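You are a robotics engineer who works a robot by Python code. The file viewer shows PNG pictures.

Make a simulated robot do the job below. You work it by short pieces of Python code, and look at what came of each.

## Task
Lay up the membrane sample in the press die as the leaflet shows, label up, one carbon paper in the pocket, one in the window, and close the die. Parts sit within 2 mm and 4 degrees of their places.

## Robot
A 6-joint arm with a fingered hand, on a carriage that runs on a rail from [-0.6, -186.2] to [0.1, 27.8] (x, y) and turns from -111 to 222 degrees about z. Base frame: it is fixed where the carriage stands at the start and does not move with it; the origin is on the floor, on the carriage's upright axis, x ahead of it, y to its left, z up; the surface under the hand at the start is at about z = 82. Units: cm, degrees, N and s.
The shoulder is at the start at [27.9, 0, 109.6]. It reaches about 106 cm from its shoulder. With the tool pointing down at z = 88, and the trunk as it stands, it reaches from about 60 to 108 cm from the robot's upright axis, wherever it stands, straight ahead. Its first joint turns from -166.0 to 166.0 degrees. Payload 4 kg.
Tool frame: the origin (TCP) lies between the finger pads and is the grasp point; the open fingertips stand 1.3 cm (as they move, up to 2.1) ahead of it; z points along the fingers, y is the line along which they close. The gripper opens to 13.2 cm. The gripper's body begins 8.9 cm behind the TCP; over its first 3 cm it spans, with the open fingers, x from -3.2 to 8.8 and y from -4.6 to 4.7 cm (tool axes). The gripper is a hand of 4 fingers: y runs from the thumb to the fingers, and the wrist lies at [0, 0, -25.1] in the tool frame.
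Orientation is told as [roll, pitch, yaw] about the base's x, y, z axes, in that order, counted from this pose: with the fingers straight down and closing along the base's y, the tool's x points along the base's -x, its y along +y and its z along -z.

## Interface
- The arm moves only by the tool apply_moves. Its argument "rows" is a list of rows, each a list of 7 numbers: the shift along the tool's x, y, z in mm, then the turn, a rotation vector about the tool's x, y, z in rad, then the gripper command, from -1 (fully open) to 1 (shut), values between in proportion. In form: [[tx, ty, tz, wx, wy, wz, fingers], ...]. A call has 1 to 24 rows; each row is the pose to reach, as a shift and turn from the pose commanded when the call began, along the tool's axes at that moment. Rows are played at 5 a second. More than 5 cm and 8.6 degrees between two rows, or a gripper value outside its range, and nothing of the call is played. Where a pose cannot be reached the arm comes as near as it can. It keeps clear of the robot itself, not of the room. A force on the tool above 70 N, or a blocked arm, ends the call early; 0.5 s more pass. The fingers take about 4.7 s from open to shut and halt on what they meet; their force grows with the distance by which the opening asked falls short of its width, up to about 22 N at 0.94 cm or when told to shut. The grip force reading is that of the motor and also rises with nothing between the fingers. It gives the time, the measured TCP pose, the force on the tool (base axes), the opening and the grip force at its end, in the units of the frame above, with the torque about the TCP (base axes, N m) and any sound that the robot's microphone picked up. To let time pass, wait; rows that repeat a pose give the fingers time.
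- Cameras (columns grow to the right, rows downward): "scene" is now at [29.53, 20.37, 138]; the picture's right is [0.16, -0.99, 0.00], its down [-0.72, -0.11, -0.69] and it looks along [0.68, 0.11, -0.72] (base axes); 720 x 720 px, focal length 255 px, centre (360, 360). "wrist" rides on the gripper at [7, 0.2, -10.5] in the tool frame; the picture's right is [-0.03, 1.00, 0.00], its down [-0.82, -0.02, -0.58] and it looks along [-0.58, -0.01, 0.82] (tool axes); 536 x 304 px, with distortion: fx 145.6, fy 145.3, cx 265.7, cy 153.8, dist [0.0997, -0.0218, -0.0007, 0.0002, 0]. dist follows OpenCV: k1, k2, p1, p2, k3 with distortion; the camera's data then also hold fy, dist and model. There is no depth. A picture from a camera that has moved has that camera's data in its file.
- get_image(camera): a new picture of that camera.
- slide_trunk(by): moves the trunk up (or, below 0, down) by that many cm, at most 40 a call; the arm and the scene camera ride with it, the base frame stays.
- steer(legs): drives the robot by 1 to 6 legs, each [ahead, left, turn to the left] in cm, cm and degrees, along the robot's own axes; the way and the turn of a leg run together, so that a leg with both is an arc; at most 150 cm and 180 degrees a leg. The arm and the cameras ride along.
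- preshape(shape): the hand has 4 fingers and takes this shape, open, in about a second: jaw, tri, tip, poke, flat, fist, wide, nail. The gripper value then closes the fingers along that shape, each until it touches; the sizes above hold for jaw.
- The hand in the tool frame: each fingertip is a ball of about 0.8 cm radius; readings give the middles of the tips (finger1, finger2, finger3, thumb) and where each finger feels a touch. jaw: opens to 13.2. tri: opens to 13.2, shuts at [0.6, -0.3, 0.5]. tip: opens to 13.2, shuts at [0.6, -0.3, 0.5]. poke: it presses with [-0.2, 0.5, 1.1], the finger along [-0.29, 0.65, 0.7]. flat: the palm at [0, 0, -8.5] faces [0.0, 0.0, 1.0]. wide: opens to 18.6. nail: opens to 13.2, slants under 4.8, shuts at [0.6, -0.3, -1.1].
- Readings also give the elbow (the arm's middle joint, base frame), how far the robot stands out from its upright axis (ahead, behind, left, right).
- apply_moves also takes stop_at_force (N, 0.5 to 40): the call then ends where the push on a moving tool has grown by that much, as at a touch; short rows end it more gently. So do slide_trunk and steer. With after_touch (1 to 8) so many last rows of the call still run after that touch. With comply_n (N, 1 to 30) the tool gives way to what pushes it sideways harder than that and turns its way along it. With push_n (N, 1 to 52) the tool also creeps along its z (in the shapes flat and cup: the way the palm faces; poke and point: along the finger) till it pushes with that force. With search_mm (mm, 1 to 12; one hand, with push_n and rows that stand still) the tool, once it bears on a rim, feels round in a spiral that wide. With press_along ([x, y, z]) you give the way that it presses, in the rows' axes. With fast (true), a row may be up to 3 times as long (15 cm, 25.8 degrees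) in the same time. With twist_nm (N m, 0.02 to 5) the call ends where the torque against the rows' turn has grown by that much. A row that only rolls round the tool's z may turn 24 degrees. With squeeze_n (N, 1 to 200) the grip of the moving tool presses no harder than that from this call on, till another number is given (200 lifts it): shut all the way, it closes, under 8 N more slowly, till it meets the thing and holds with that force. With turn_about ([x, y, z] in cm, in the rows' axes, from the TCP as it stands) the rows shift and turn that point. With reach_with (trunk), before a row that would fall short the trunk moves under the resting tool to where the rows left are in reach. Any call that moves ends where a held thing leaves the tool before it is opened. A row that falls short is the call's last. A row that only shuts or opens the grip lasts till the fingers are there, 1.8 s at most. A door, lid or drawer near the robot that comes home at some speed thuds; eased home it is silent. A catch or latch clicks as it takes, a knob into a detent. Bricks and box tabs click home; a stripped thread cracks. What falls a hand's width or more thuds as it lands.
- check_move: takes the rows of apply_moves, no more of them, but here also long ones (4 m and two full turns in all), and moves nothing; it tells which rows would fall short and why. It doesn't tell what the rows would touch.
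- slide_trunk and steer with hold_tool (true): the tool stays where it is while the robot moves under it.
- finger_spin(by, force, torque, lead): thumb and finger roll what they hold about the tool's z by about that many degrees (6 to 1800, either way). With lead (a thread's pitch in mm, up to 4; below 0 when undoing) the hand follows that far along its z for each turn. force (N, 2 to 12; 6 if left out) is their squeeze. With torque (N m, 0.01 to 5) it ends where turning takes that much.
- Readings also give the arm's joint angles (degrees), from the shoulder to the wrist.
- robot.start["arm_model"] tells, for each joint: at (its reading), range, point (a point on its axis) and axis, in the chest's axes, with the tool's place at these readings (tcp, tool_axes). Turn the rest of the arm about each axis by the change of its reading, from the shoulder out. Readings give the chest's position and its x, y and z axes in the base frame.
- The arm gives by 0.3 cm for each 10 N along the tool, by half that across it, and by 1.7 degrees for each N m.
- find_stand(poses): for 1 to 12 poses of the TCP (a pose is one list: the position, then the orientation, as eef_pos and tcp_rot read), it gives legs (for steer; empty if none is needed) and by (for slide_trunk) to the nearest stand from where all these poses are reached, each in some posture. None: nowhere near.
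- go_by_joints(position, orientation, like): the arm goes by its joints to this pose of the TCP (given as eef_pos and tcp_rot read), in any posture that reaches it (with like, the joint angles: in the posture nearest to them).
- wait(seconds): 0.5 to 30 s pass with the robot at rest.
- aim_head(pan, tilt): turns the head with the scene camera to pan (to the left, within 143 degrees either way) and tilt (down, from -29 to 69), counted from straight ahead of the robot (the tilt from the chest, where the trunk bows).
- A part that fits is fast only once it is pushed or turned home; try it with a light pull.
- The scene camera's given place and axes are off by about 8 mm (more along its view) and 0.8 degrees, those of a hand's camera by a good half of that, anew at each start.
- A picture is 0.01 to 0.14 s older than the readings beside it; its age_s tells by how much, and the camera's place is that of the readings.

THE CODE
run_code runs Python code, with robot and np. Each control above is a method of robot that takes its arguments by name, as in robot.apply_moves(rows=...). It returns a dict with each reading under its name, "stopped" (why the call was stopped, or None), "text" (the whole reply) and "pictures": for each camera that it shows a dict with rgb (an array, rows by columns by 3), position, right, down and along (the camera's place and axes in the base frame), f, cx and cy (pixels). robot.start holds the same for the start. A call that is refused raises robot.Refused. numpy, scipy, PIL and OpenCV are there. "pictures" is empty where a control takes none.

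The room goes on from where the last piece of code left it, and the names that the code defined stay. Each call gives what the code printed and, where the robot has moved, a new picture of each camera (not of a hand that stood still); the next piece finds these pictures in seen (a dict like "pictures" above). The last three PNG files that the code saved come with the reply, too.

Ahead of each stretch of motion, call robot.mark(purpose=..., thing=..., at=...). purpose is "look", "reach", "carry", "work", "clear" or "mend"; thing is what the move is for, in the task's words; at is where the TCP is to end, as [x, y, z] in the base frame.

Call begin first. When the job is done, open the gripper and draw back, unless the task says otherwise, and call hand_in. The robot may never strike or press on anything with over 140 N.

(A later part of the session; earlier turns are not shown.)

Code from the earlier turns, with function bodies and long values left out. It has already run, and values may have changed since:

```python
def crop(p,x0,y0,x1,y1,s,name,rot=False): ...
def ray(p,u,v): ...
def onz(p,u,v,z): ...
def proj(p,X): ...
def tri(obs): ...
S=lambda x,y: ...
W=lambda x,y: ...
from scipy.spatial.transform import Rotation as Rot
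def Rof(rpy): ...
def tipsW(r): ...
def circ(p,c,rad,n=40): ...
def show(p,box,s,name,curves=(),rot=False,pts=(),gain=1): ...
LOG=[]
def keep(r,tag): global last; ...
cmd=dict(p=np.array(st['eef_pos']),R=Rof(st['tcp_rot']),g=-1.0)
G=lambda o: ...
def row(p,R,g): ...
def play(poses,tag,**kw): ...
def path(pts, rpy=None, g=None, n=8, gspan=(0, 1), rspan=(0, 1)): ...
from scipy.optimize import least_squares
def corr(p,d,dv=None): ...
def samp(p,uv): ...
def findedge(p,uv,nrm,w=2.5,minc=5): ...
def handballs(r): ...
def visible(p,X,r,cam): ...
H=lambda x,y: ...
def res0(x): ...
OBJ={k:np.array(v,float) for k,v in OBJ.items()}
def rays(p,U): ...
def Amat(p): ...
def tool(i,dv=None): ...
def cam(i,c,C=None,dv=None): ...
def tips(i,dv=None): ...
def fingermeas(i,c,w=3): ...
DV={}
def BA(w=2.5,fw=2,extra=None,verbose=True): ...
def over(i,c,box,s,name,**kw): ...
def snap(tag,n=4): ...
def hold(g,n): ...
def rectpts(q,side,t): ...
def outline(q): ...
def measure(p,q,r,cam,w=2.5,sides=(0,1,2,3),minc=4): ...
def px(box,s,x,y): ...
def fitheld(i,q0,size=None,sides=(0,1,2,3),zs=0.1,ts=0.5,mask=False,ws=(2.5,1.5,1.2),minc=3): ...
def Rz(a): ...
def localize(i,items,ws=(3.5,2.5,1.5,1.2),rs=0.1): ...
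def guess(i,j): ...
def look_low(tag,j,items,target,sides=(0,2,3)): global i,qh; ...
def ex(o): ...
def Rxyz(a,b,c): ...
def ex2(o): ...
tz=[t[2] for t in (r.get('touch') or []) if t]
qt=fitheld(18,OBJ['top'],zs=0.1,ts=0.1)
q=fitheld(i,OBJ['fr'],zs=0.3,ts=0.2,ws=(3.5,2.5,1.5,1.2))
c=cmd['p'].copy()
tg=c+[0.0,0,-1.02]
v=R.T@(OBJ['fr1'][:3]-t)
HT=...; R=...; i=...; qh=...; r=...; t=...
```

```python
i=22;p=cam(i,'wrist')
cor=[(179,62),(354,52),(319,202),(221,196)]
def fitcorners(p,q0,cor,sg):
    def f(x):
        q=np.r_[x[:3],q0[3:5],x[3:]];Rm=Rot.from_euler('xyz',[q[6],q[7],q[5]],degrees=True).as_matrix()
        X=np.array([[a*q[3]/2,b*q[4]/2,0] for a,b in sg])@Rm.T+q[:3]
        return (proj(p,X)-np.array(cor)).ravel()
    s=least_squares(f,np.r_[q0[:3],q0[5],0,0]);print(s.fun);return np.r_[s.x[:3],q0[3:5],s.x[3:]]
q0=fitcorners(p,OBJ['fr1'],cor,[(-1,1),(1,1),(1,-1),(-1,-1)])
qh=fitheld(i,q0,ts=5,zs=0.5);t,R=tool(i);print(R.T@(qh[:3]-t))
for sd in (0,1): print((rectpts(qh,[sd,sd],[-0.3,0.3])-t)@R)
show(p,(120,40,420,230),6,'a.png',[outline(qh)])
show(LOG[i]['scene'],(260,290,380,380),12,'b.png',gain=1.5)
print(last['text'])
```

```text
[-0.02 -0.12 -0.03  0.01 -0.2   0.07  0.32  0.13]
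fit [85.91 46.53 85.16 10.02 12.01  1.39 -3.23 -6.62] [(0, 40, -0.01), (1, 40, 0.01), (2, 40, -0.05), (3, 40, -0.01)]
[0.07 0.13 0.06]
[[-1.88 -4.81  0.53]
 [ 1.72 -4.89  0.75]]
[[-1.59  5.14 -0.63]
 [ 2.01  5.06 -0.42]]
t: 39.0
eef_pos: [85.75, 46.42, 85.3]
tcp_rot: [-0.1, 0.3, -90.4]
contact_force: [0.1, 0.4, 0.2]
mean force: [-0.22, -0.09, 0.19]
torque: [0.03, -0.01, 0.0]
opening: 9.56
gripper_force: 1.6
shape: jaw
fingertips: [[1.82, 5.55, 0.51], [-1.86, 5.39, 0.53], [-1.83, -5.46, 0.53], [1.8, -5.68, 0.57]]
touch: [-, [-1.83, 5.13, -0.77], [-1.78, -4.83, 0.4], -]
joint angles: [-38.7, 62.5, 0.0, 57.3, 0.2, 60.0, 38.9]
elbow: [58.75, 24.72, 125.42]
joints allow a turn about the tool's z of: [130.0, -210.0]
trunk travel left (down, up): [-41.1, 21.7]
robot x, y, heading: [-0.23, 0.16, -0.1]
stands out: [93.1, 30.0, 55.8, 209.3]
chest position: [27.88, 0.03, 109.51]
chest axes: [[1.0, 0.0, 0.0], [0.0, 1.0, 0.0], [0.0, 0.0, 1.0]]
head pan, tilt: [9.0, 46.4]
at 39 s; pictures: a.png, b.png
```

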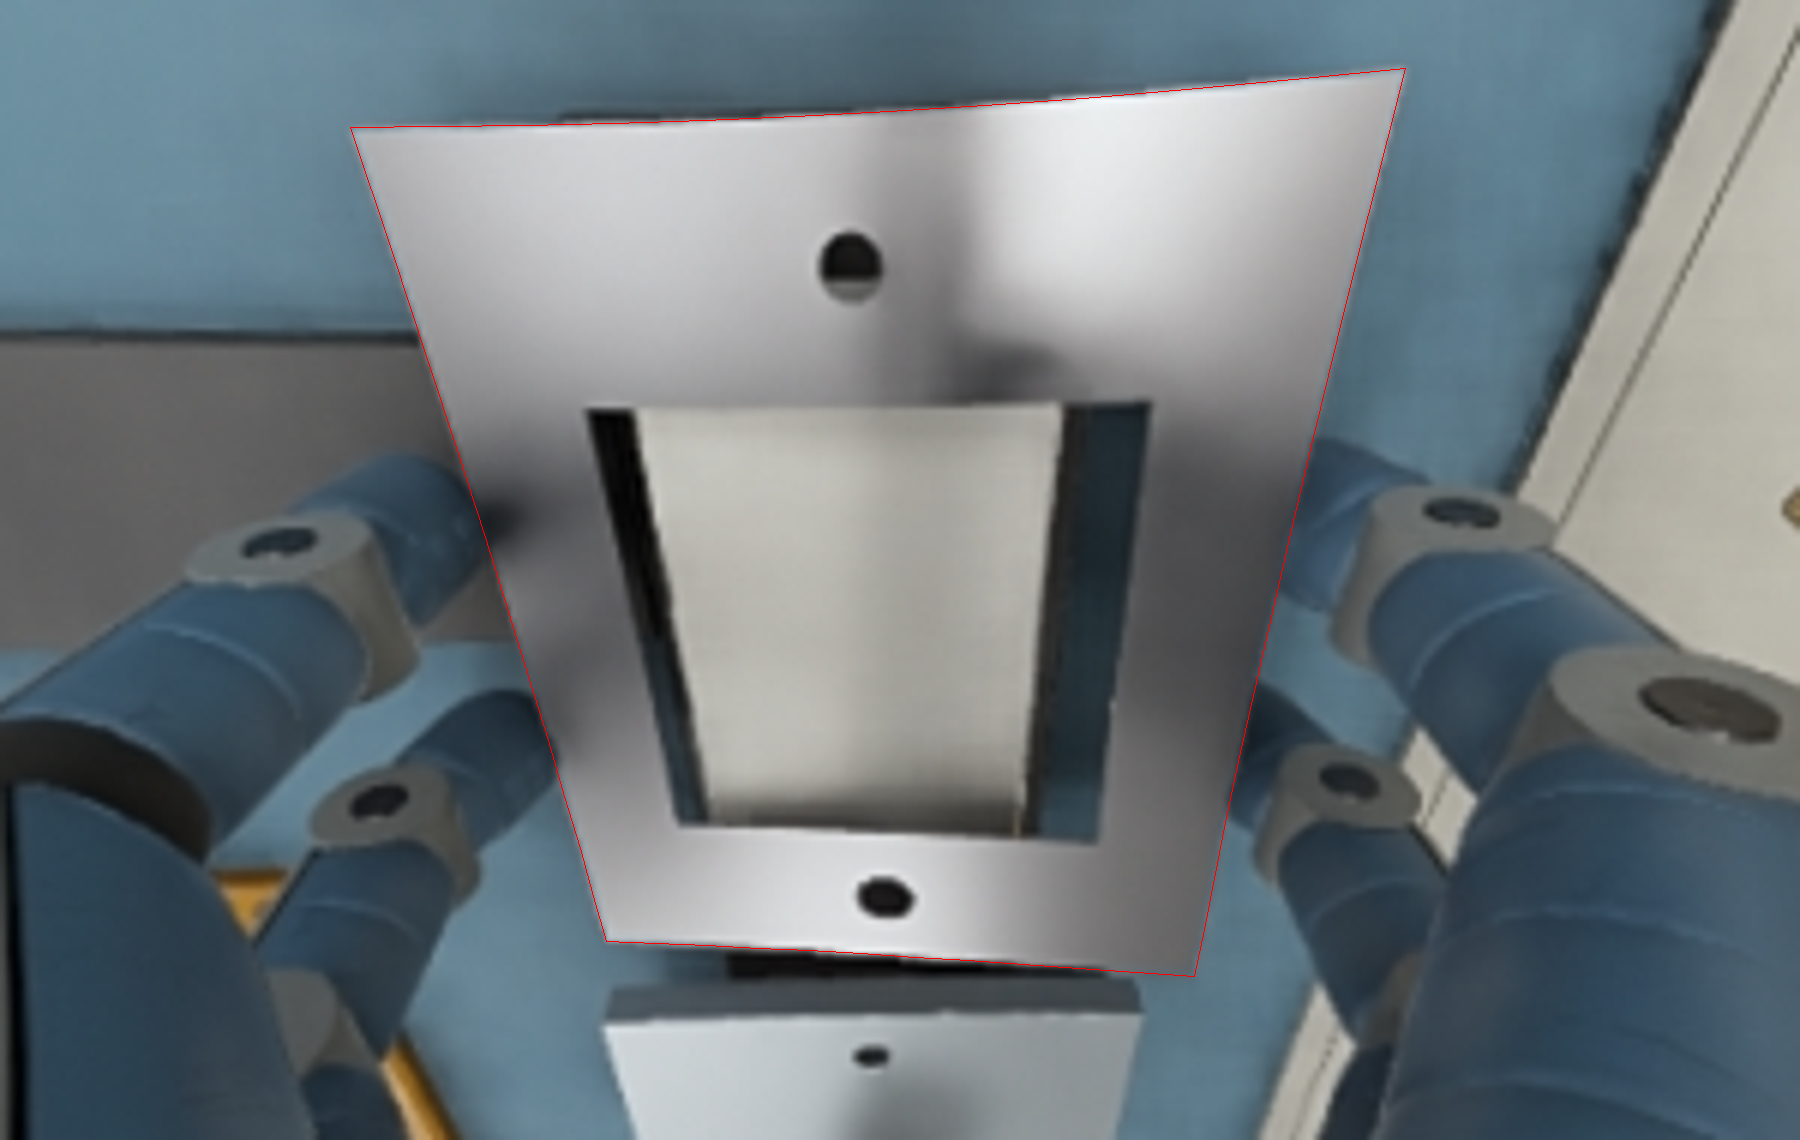

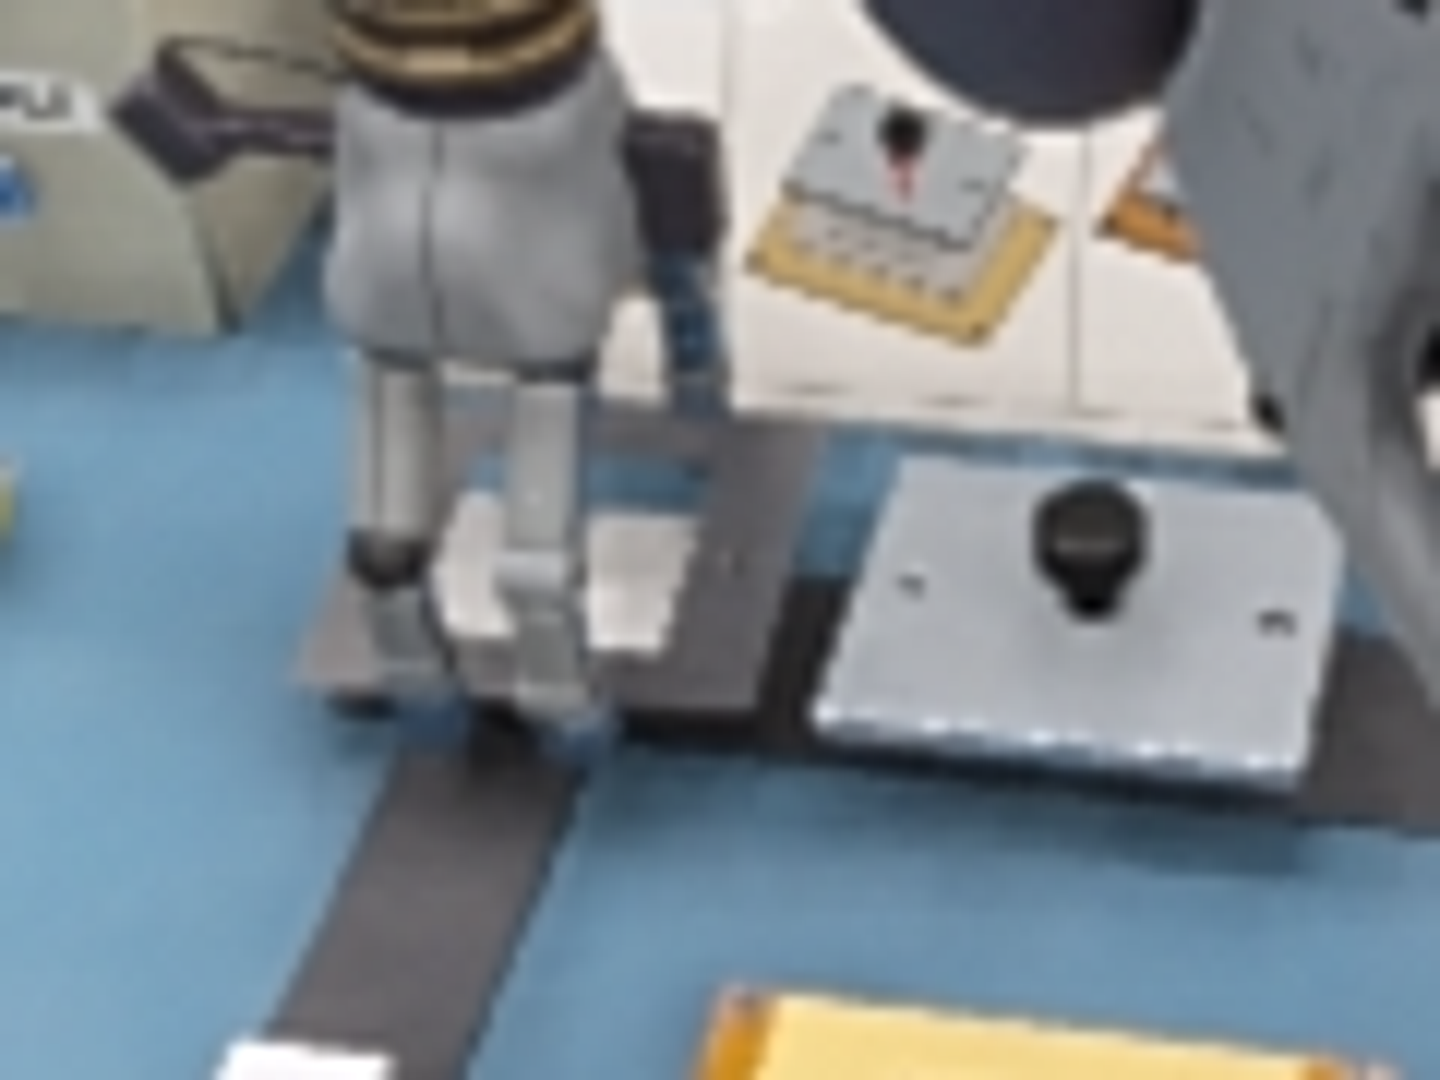

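```python
c=cmd['p'].copy();tg=c+[-0.03,0,0.12]
robot.mark(purpose='mend',thing='window frame',at=[float(x) for x in tg])
r=play(path([tg],Rxyz(0.05,-0.22,0.1)@cmd['R'],g=G(10.9),n=6),'reopenfr');print(r.get('touch'),r['text'][-200:])
e=snap('atfr3');i=len(LOG)-1;guess(i,21);localize(i,['top'])
q=fitheld(i,OBJ['fr1'],zs=0.3,ts=0.2,ws=(4,3.5,2.5,1.5,1.2));t,R=tool(i);print(R.T@(q[:3]-t),q[:3]-t)
for sd in (0,1): print((rectpts(q,[sd,sd],[-0.3,0.3])-t)@R)
show(cam(i,'wrist'),(120,40,420,270),5,'a.png',[outline(q)]+localize.C)
for k,nm in ((2,'pL'),(12,'mem'),(18,'fr'),(21,'fr1')):
    q0=OBJ[nm].copy()
    if nm=='mem': q0[3:5]=[10.02,12.03]
    qq=fitheld(k,q0,zs=0.3,ts=0.2);t,R=tool(k);print(nm,R.T@(qq[:3]-t))
```

```text
22 reopenfr t 40.7 pos [85.6, 46.31, 85.54] rot [-0.1, 0.3, -90.4] F [-0.5, -0.3, -0.1] open 10.91 gf 0.1 stop None
None  y, heading: [-0.23, 0.16, -0.1]
stands out: [93.3, 30.0, 55.8, 209.3]
chest position: [27.87, 0.03, 109.52]
chest axes: [[1.0, 0.0, 0.0], [0.0, 1.0, 0.0], [0.0, 0.0, 1.0]]
head pan, tilt: [9.0, 46.4]
snap 23 atfr3 40.7 [85.6, 46.31, 85.54] [-0.1, 0.3, -90.4] 10.91 [[1.7, 6.29, 0.53], [-1.76, 6.31, 0.64], [-1.78, -6.16, 0.5], [1.81, -6.24, 0.63]]
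   top [(0, 33, 0.07), (1, 33, 0.06), (2, 31, -0.3), (3, 40, -0.09)] 0.13
dv [-0.05  0.07 -0.13  0.12 -0.01 -0.01] tool [85.71 46.46 85.46] [ -0.06   0.3  -90.25] minus cmd [-0.    0.1   0.01]
fit [85.74 46.45 84.62 10.02 12.01  0.14 -0.04  0.02] [(0, 40, 0.01), (1, 40, 0.04), (2, 40, -0.05), (3, 40, -0.04)]
[-0.01  0.03  0.83] [ 0.03 -0.01 -0.83]
[[-1.85 -4.97  0.83]
 [ 1.76 -4.99  0.85]]
[[-1.78  5.06  0.82]
 [ 1.83  5.03  0.84]]
fit [67.83 47.53 84.63  6.41  6.4  -0.14  0.01 -0.07] [(0, 40, -0.01), (1, 40, -0.01), (2, 40, -0.0), (3, 40, 0.02)]
pL [-0.12  0.06  0.66]
fit [85.12 17.33 84.7  10.02 12.03 -0.33 -0.   -0.01] [(0, 40, -0.02), (1, 40, -0.03), (2, 40, 0.01), (3, 40, 0.01)]
mem [0.1  0.03 0.56]
fit [85.74 46.44 84.61 10.02 12.01 -0.18 -0.02  0.04] [(0, 40, -0.0), (1, 40, 0.05), (2, 40, 0.01), (3, 40, 0.01)]
fr [-0.03 -0.04  0.81]
fit [85.71 46.42 84.63 10.02 12.01  0.03  0.01  0.01] [(0, 40, 0.04), (1, 40, 0.04), (2, 40, -0.04), (3, 40, -0.02)]
fr1 [-0.05 -0.07  0.58]
at 41 s; pictures: scene, wrist, a.png
```

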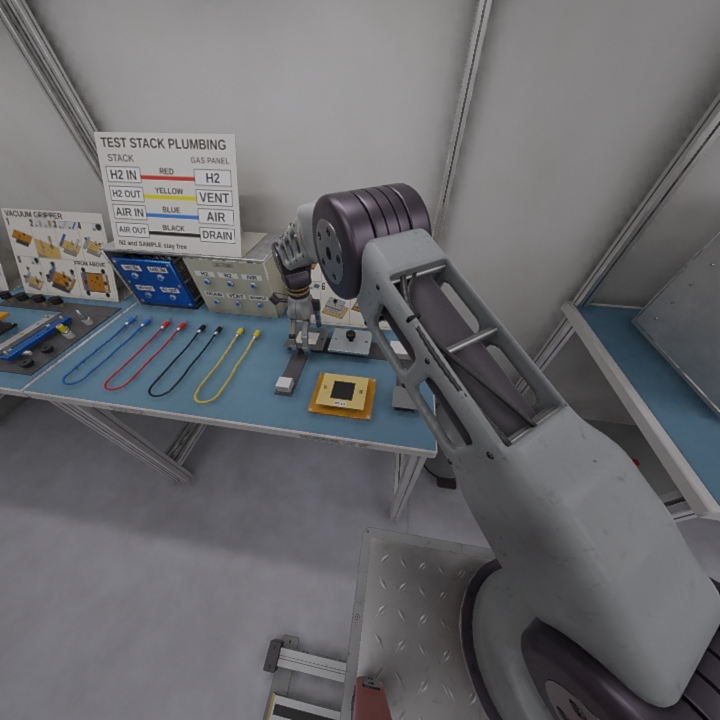

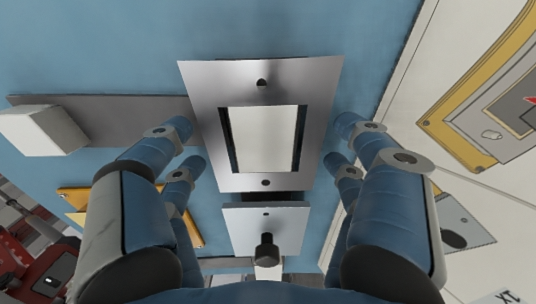

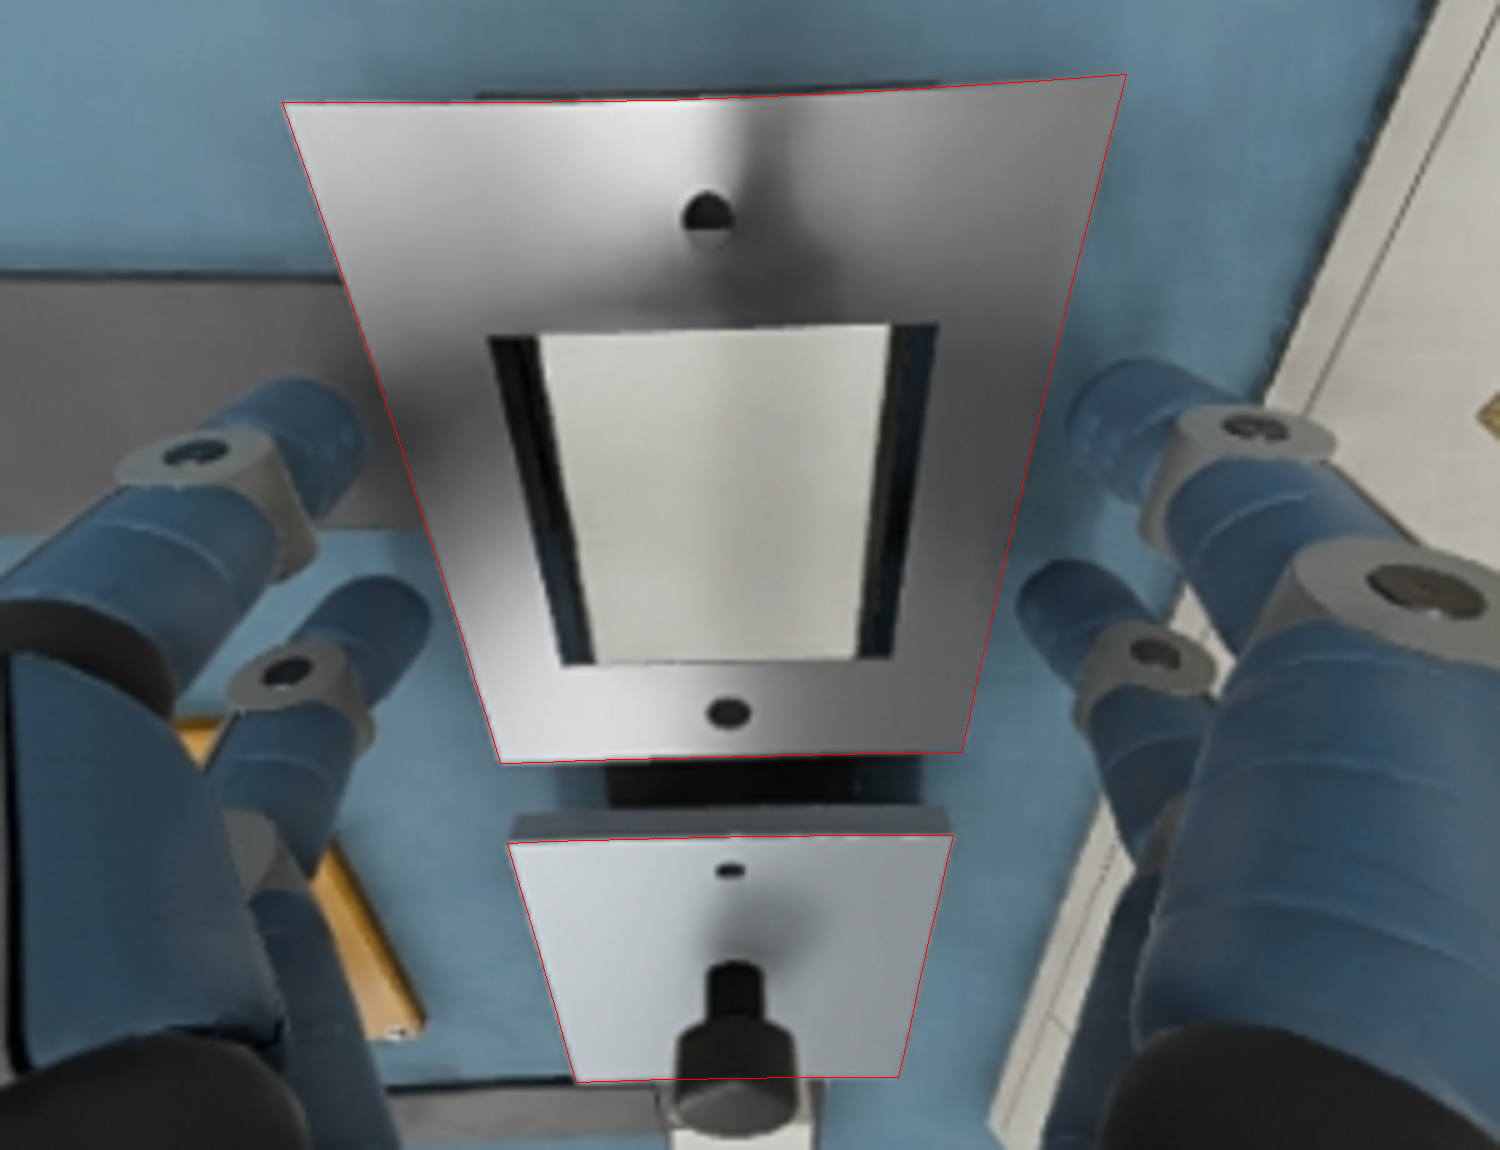

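```python
OBJ['fr1']=q[:6].copy();OBJ['fw1']=q[:6].copy();OBJ['fw1'][3:5]=OBJ['fw'][3:5]
r=play(path([cmd['p']+[0.0,0,-0.12]],n=1),'trimfr')
e=snap('atfr4');i=len(LOG)-1;guess(i,i-1);localize(i,['fr1'])
t,R=tool(i);v=R.T@(OBJ['fr1'][:3]-t);print('fr in tool',v)
if 0.645<v[2]<0.735:
    r=play(hold(G(9.5),3),'gripfr3',squeeze_n=1.5);print(r.get('touch'))
    e=snap('gripfr3');i=len(LOG)-1;guess(i,i-1);DV[i][3:]=DV[i-1][3:]
    qh=fitheld(i,OBJ['fr1'],ts=3,zs=0.3,ws=(4,2.5,1.5,1.2));t,R=tool(i);HT=R.T@(qh[:3]-t);print(HT)
```

```text
23 trimfr t 41.2 pos [85.66, 46.36, 85.38] rot [-0.1, 0.3, -90.4] F [0.2, -0.4, 0.7] open 10.92 gf 0.1 stop None
snap 24 atfr4 41.2 [85.66, 46.36, 85.38] [-0.1, 0.3, -90.4] 10.92 [[1.7, 6.29, 0.53], [-1.76, 6.31, 0.64], [-1.78, -6.16, 0.5], [1.81, -6.24, 0.63]]
   fr1 [(0, 39, 0.06), (1, 40, 0.04), (2, 40, -0.09), (3, 40, -0.02)] 0.11
dv [-0.08 -0.03 -0.08  0.05  0.    0.04] tool [85.71 46.46 85.34] [ -0.1    0.2  -90.32] minus cmd [-0.    0.1   0.01]
fr in tool [-0.01  0.03  0.72]
24 gripfr3 t 42.6 pos [85.65, 46.35, 85.34] rot [-0.1, 0.3, -90.4] F [0.5, 0.0, -0.8] open 9.91 gf 1.6 stop None
[[1.84, 5.0, 0.47], [-1.82, 5.09, 0.42], [-1.91, -5.05, 0.5], None]
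snap 25 gripfr3 42.6 [85.65, 46.35, 85.34] [-0.1, 0.3, -90.4] 9.91 [[1.75, 5.8, 0.62], [-1.81, 5.78, 0.51], [-1.82, -5.68, 0.47], [1.82, -5.88, 0.56]]
fit [85.75 46.45 84.66 10.02 12.01 -0.01 -0.08  0.02] [(0, 40, -0.01), (1, 39, 0.03), (2, 40, -0.03), (3, 40, 0.02)]
[-0.02  0.04  0.68]
at 43 s; pictures: scene, wrist
```

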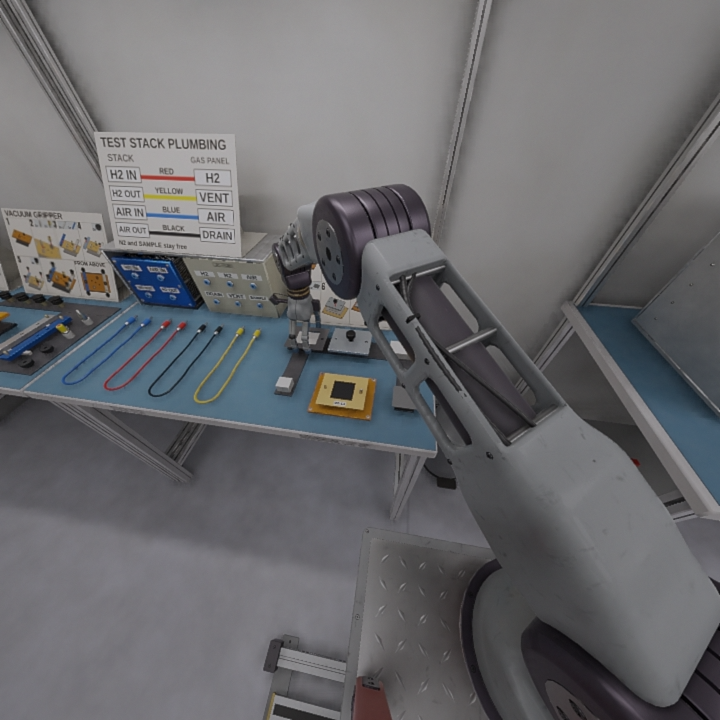

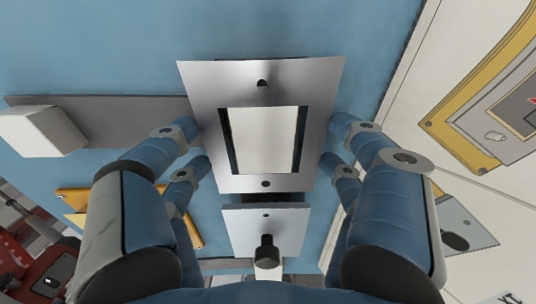

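```python
r=play(hold(G(9.15),2),'firmfr',squeeze_n=2);print(r.get('touch'))
e=snap('firmfr');i=len(LOG)-1;guess(i,i-1);DV[i][3:]=DV[i-1][3:]
qh=fitheld(i,OBJ['fr1'],ts=3,zs=0.3,ws=(4,2.5,1.5,1.2));t,R=tool(i);HT=R.T@(qh[:3]-t);print(HT)
show(cam(i,'wrist'),(120,40,420,220),6,'a.png')
```

```text
25 firmfr t 43.2 pos [85.65, 46.35, 85.34] rot [-0.1, 0.3, -90.4] F [-0.4, 1.1, -0.3] open 9.89 gf 2.1 stop None
[[1.82, 5.0, 0.55], [-1.74, 5.01, 0.48], [-1.74, -5.01, 0.5], None]
snap 26 firmfr 43.2 [85.65, 46.35, 85.34] [-0.1, 0.3, -90.4] 9.89 [[1.75, 5.8, 0.62], [-1.8, 5.73, 0.54], [-1.88, -5.58, 0.46], [1.82, -5.88, 0.56]]
fit [85.76 46.44 84.67 10.02 12.01  0.09 -0.12  0.14] [(0, 38, -0.0), (1, 40, 0.01), (2, 40, -0.03), (3, 40, -0.01)]
[-0.02  0.05  0.67]
at 43 s; pictures: scene, wrist, a.png
```

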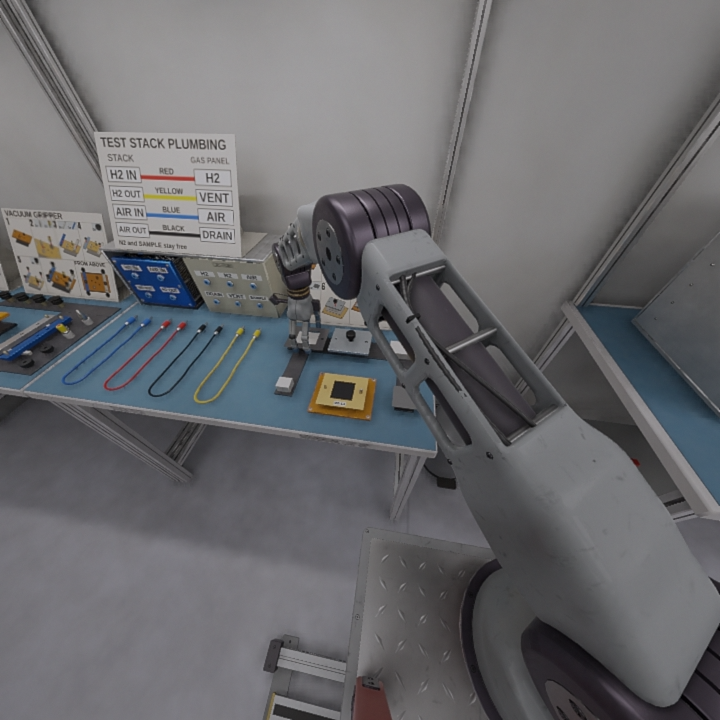

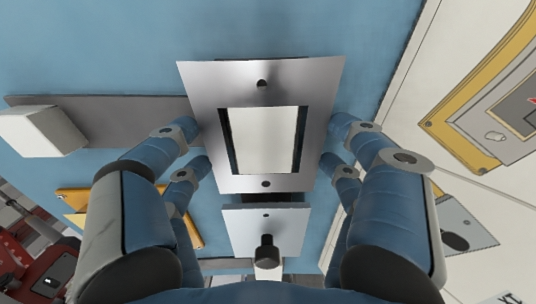

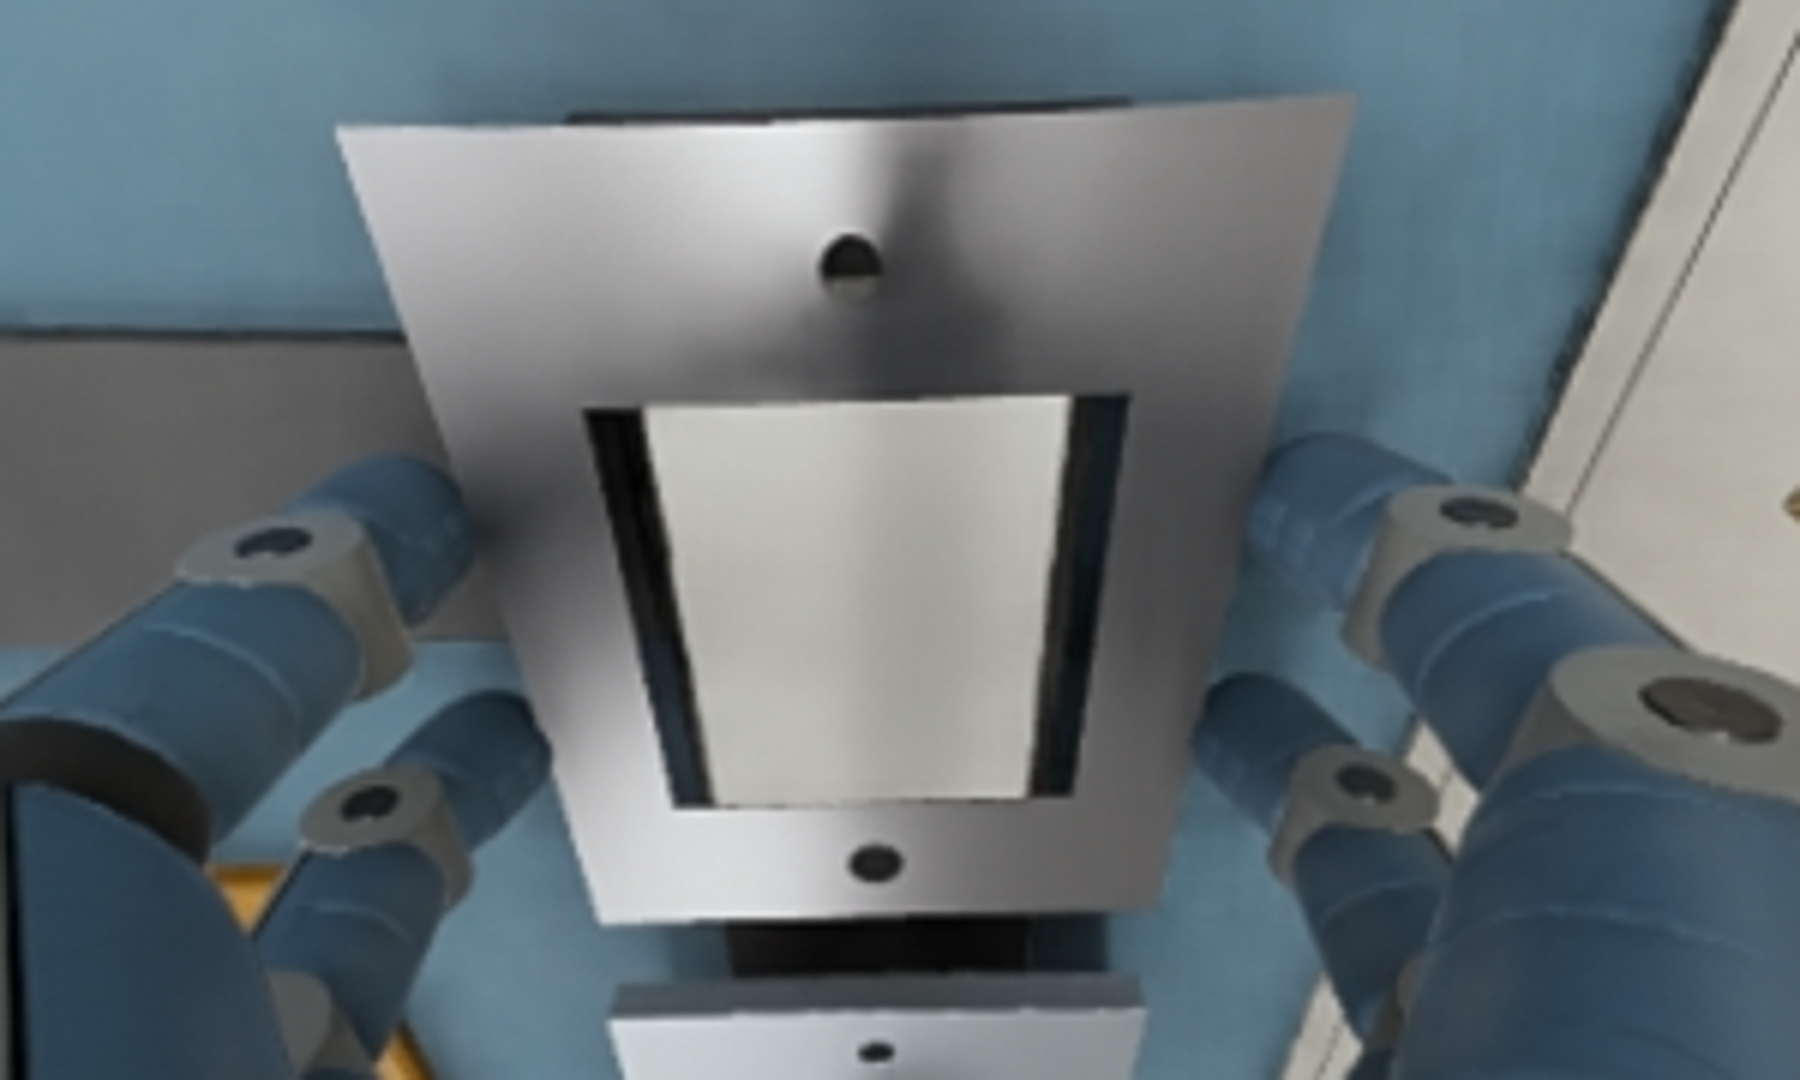

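```python
def capcent(k):
    a=np.asarray(LOG[k]['wrist']['rgb'],float).mean(2);out=[]
    for (u,v) in ((366,125),(347,170),(182,173),(166,130)):
        for it in range(4):
            u0,v0=int(round(u)),int(round(v));w=a[v0-4:v0+5,u0-9:u0+10];m=np.clip(np.percentile(w,50)-8-w,0,15)
            yy,xx=np.mgrid[v0-4:v0+5,u0-9:u0+10];u,v=(m*xx).sum()/m.sum(),(m*yy).sum()/m.sum()
        out.append((round(u,2),round(v,2)))
    return np.array(out).ravel()
for k in (19,20,22,25,26): print(k,LOG[k]['tag'],capcent(k),[f[1] for f in LOG[k]['r']['fingertips']])
A=LOG[25]['wrist']['rgb'];B=LOG[26]['wrist']['rgb']
crop(np.clip(128+6*(B-A),0,255),80,40,460,240,4.5,'a.png')
crop(LOG[19]['wrist']['rgb'],120,40,420,220,6,'b.png')
```

```text
19 gripfr [364.28 124.91 345.32 169.64 181.04 173.28 165.96 129.98] [5.48, 5.57, -5.73, -5.67]
20 slipfr [361.19 124.78 343.53 169.5  183.7  172.95 170.99 129.95] [5.23, 5.29, -5.37, -5.37]
22 gripfr2 [363.93 124.59 344.4  169.55 182.64 173.06 166.18 129.91] [5.55, 5.39, -5.46, -5.68]
25 gripfr3 [366.38 124.77 346.9  169.9  181.27 173.25 165.1  129.9 ] [5.8, 5.78, -5.68, -5.88]
26 firmfr [366.34 124.77 347.08 169.92 181.25 173.32 165.11 129.91] [5.8, 5.73, -5.58, -5.88]
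at 43 s; pictures: a.png, b.png
```

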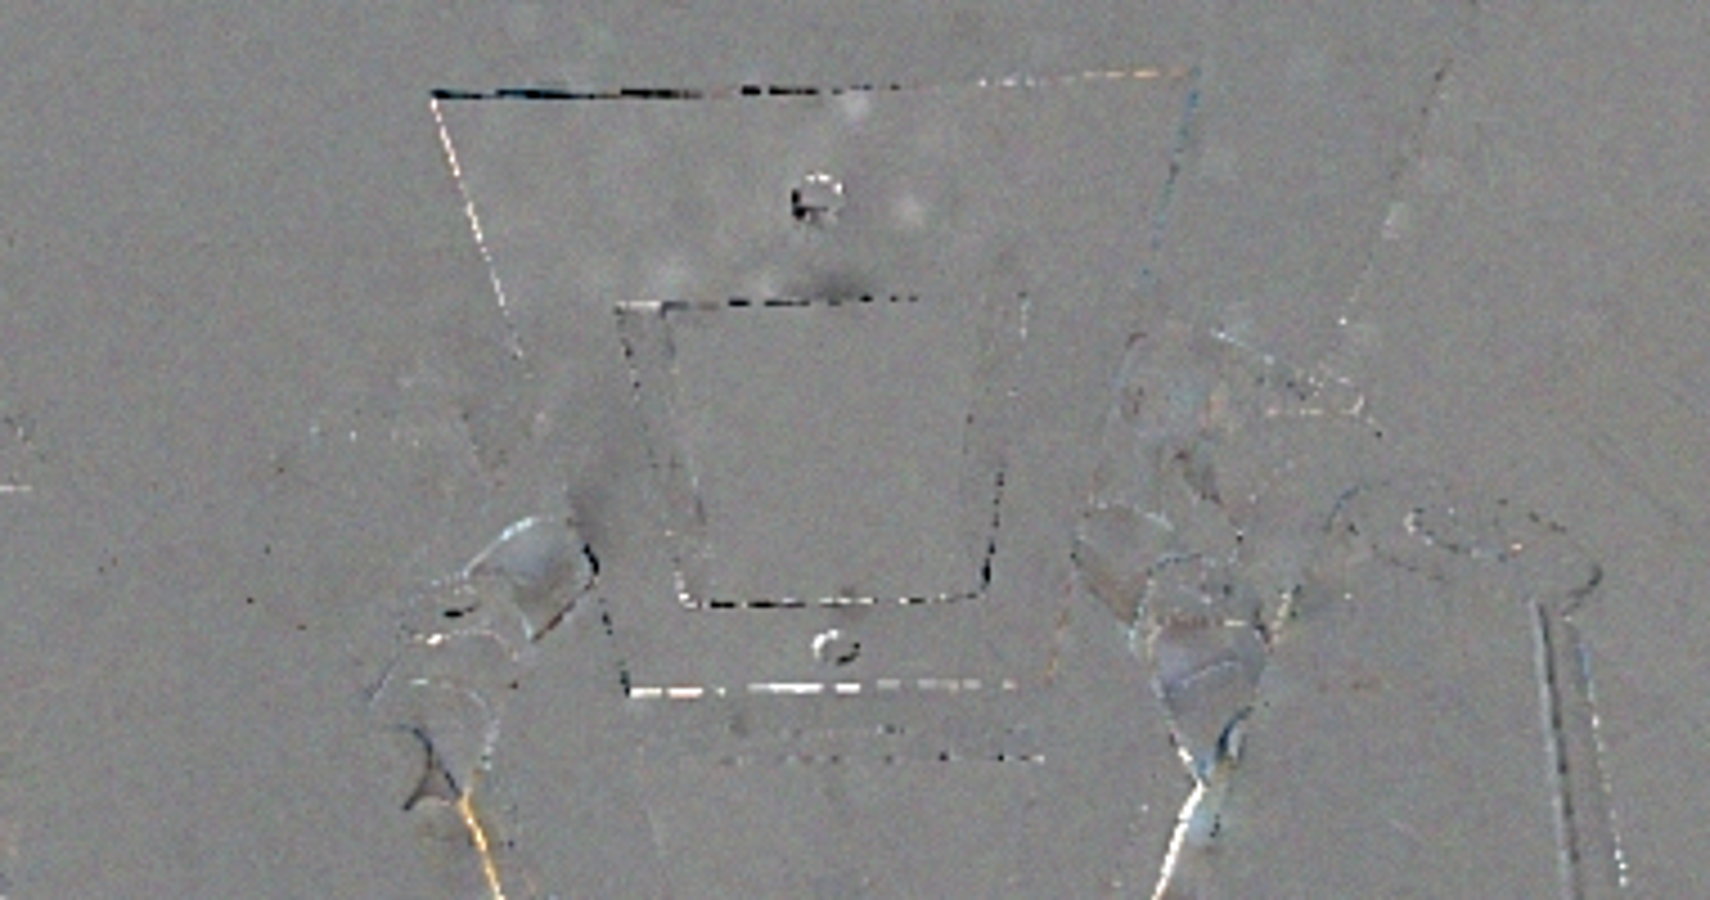

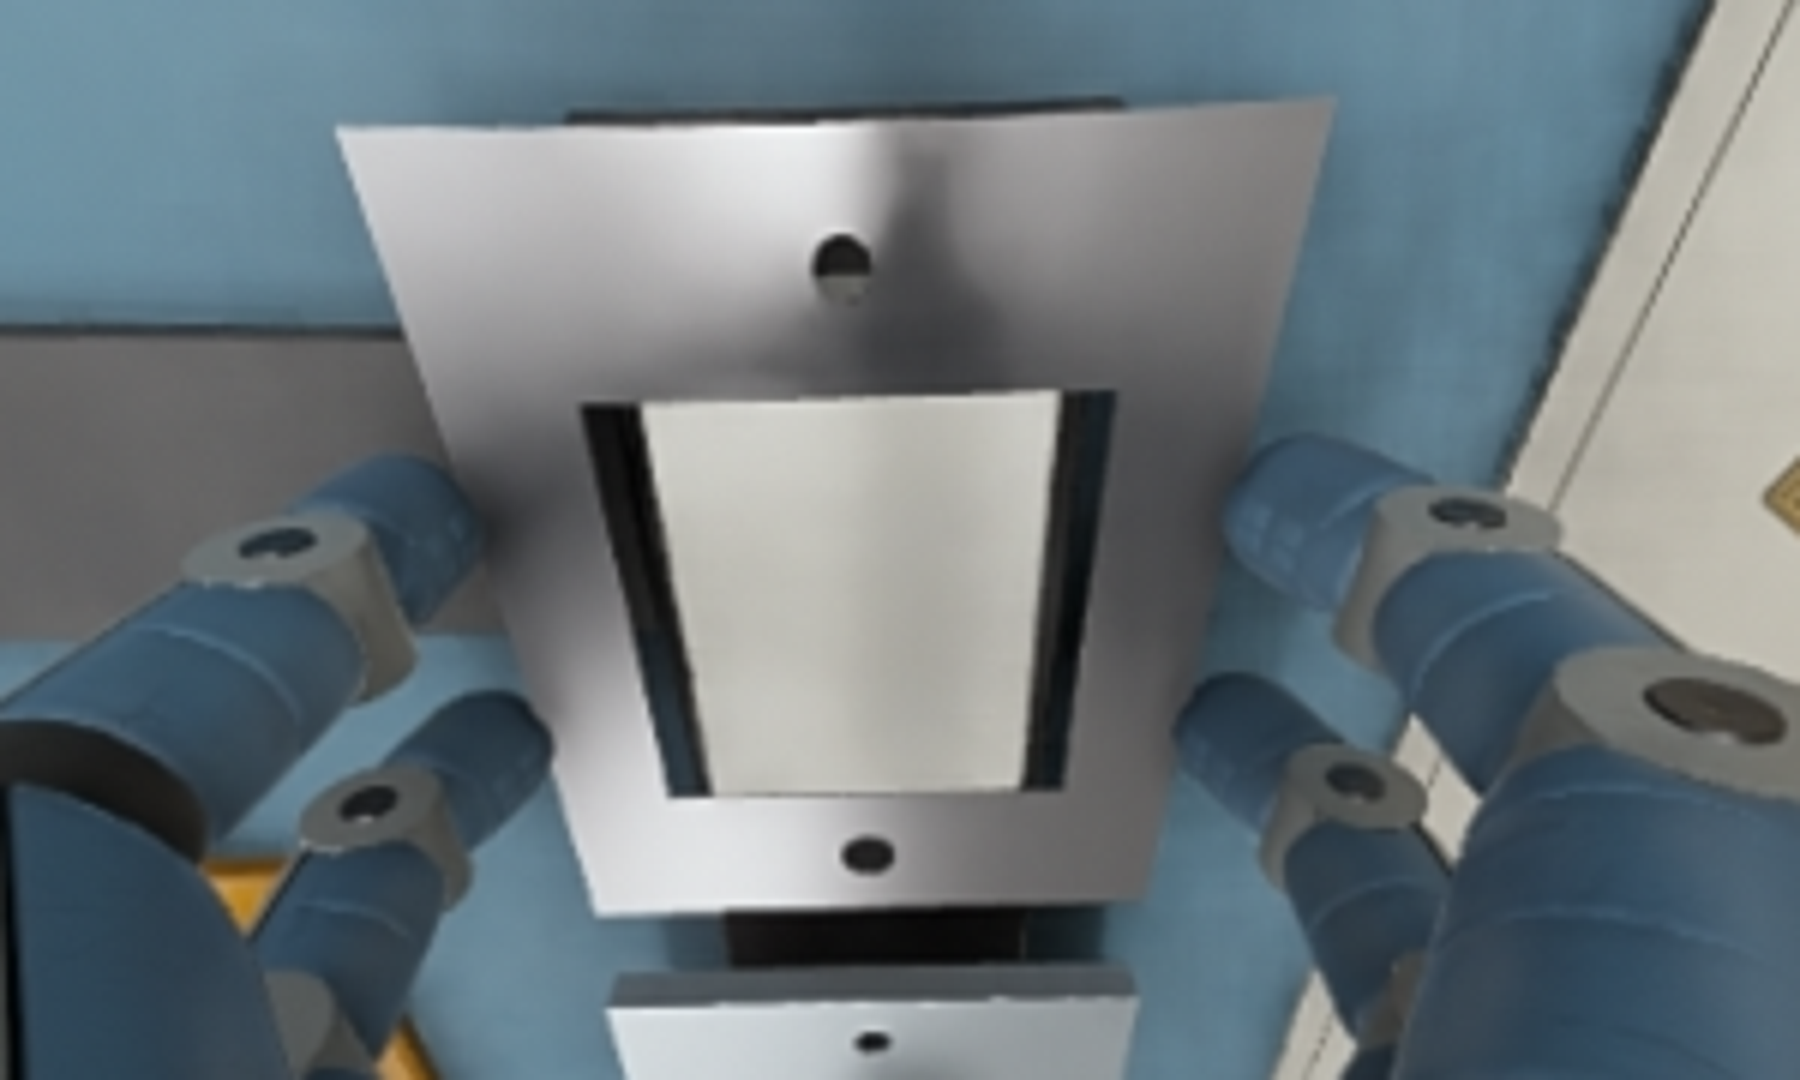

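```python
r=play(hold(G(11.2),2),'openfr')
r=play(hold(G(9.3),3),'gripfr4',squeeze_n=3);print(r.get('touch'))
e=snap('gripfr4');i=len(LOG)-1;guess(i,i-1);DV[i][3:]=DV[i-1][3:]
qh=fitheld(i,OBJ['fr1'],ts=3,zs=0.3,ws=(4,2.5,1.5,1.2));t,R=tool(i);HT=R.T@(qh[:3]-t);print(HT)
```

```text
26 openfr t 44.4 pos [85.65, 46.35, 85.35] rot [-0.1, 0.3, -90.4] F [0.7, 0.0, -0.1] open 11.07 gf 0.0 stop None
26 gripfr4 t 46.0 pos [85.65, 46.35, 85.34] rot [-0.1, 0.3, -90.4] F [0.1, -0.3, 0.3] open 9.72 gf 2.9 stop None
[[1.75, 4.85, 0.53], [-1.79, 4.94, 0.49], [-1.84, -5.05, 0.45], [1.8, -5.04, 0.53]]
snap 27 gripfr4 46.0 [85.65, 46.35, 85.34] [-0.1, 0.3, -90.4] 9.72 [[1.76, 5.64, 0.64], [-1.79, 5.46, 0.48], [-1.81, -5.73, 0.52], [1.86, -5.8, 0.53]]
fit [85.63 46.44 84.67 10.02 12.01 -0.07 -0.02  0.06] [(0, 39, 0.01), (1, 38, 0.04), (2, 40, -0.03), (3, 40, -0.01)]
[-0.03 -0.08  0.67]
at 46 s; pictures: scene, wrist
```

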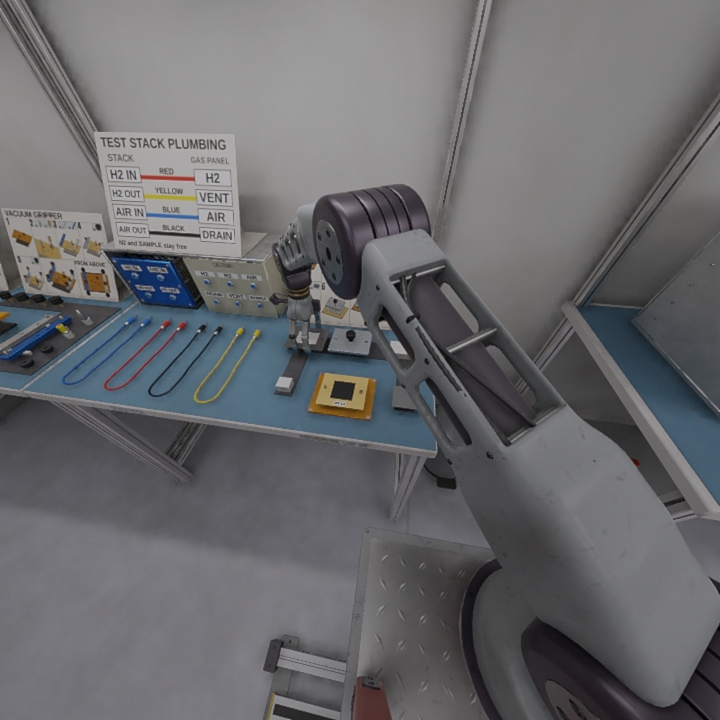

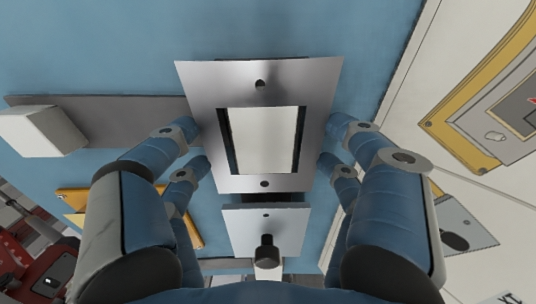

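```python
robot.mark(purpose='carry',thing='window frame',at=[67.87,31.6,85.4])
r=play(path([cmd['p']+[0,0,0.8]],n=3),'liftfr');print(r.get('touch'))
e=snap('liftfr');i=len(LOG)-1;guess(i,i-1);DV[i][3:]=DV[i-1][3:]
t,R=tool(i);q0=qh.copy();q0[:3]=t+R@HT
qh=fitheld(i,q0,ts=3,zs=0.3,ws=(4,2.5,1.5,1.2));print(R.T@(qh[:3]-t))
A=LOG[i-1]['wrist']['rgb'];B=LOG[i]['wrist']['rgb']
crop(np.clip(128+3*(B-A),0,255),80,40,460,240,4,'a.png')
```

```text
27 liftfr t 47.0 pos [85.64, 46.39, 86.08] rot [-0.1, 0.3, -90.4] F [-0.3, -0.3, -0.2] open 9.72 gf 3.0 stop None
[[1.78, 4.95, 0.59], [-1.84, 4.9, 0.49], [-1.76, -5.07, 0.49], [1.82, -5.09, 0.48]]
snap 28 liftfr 47.0 [85.64, 46.39, 86.08] [-0.1, 0.3, -90.4] 9.72 [[1.76, 5.64, 0.64], [-1.79, 5.46, 0.48], [-1.81, -5.73, 0.52], [1.86, -5.8, 0.53]]
fit [85.63 46.44 85.45 10.02 12.01  0.03 -0.02  0.08] [(0, 37, -0.0), (1, 39, 0.02), (2, 40, -0.03), (3, 40, 0.03)]
[-0.03 -0.08  0.69]
at 47 s; pictures: scene, wrist, a.png
```

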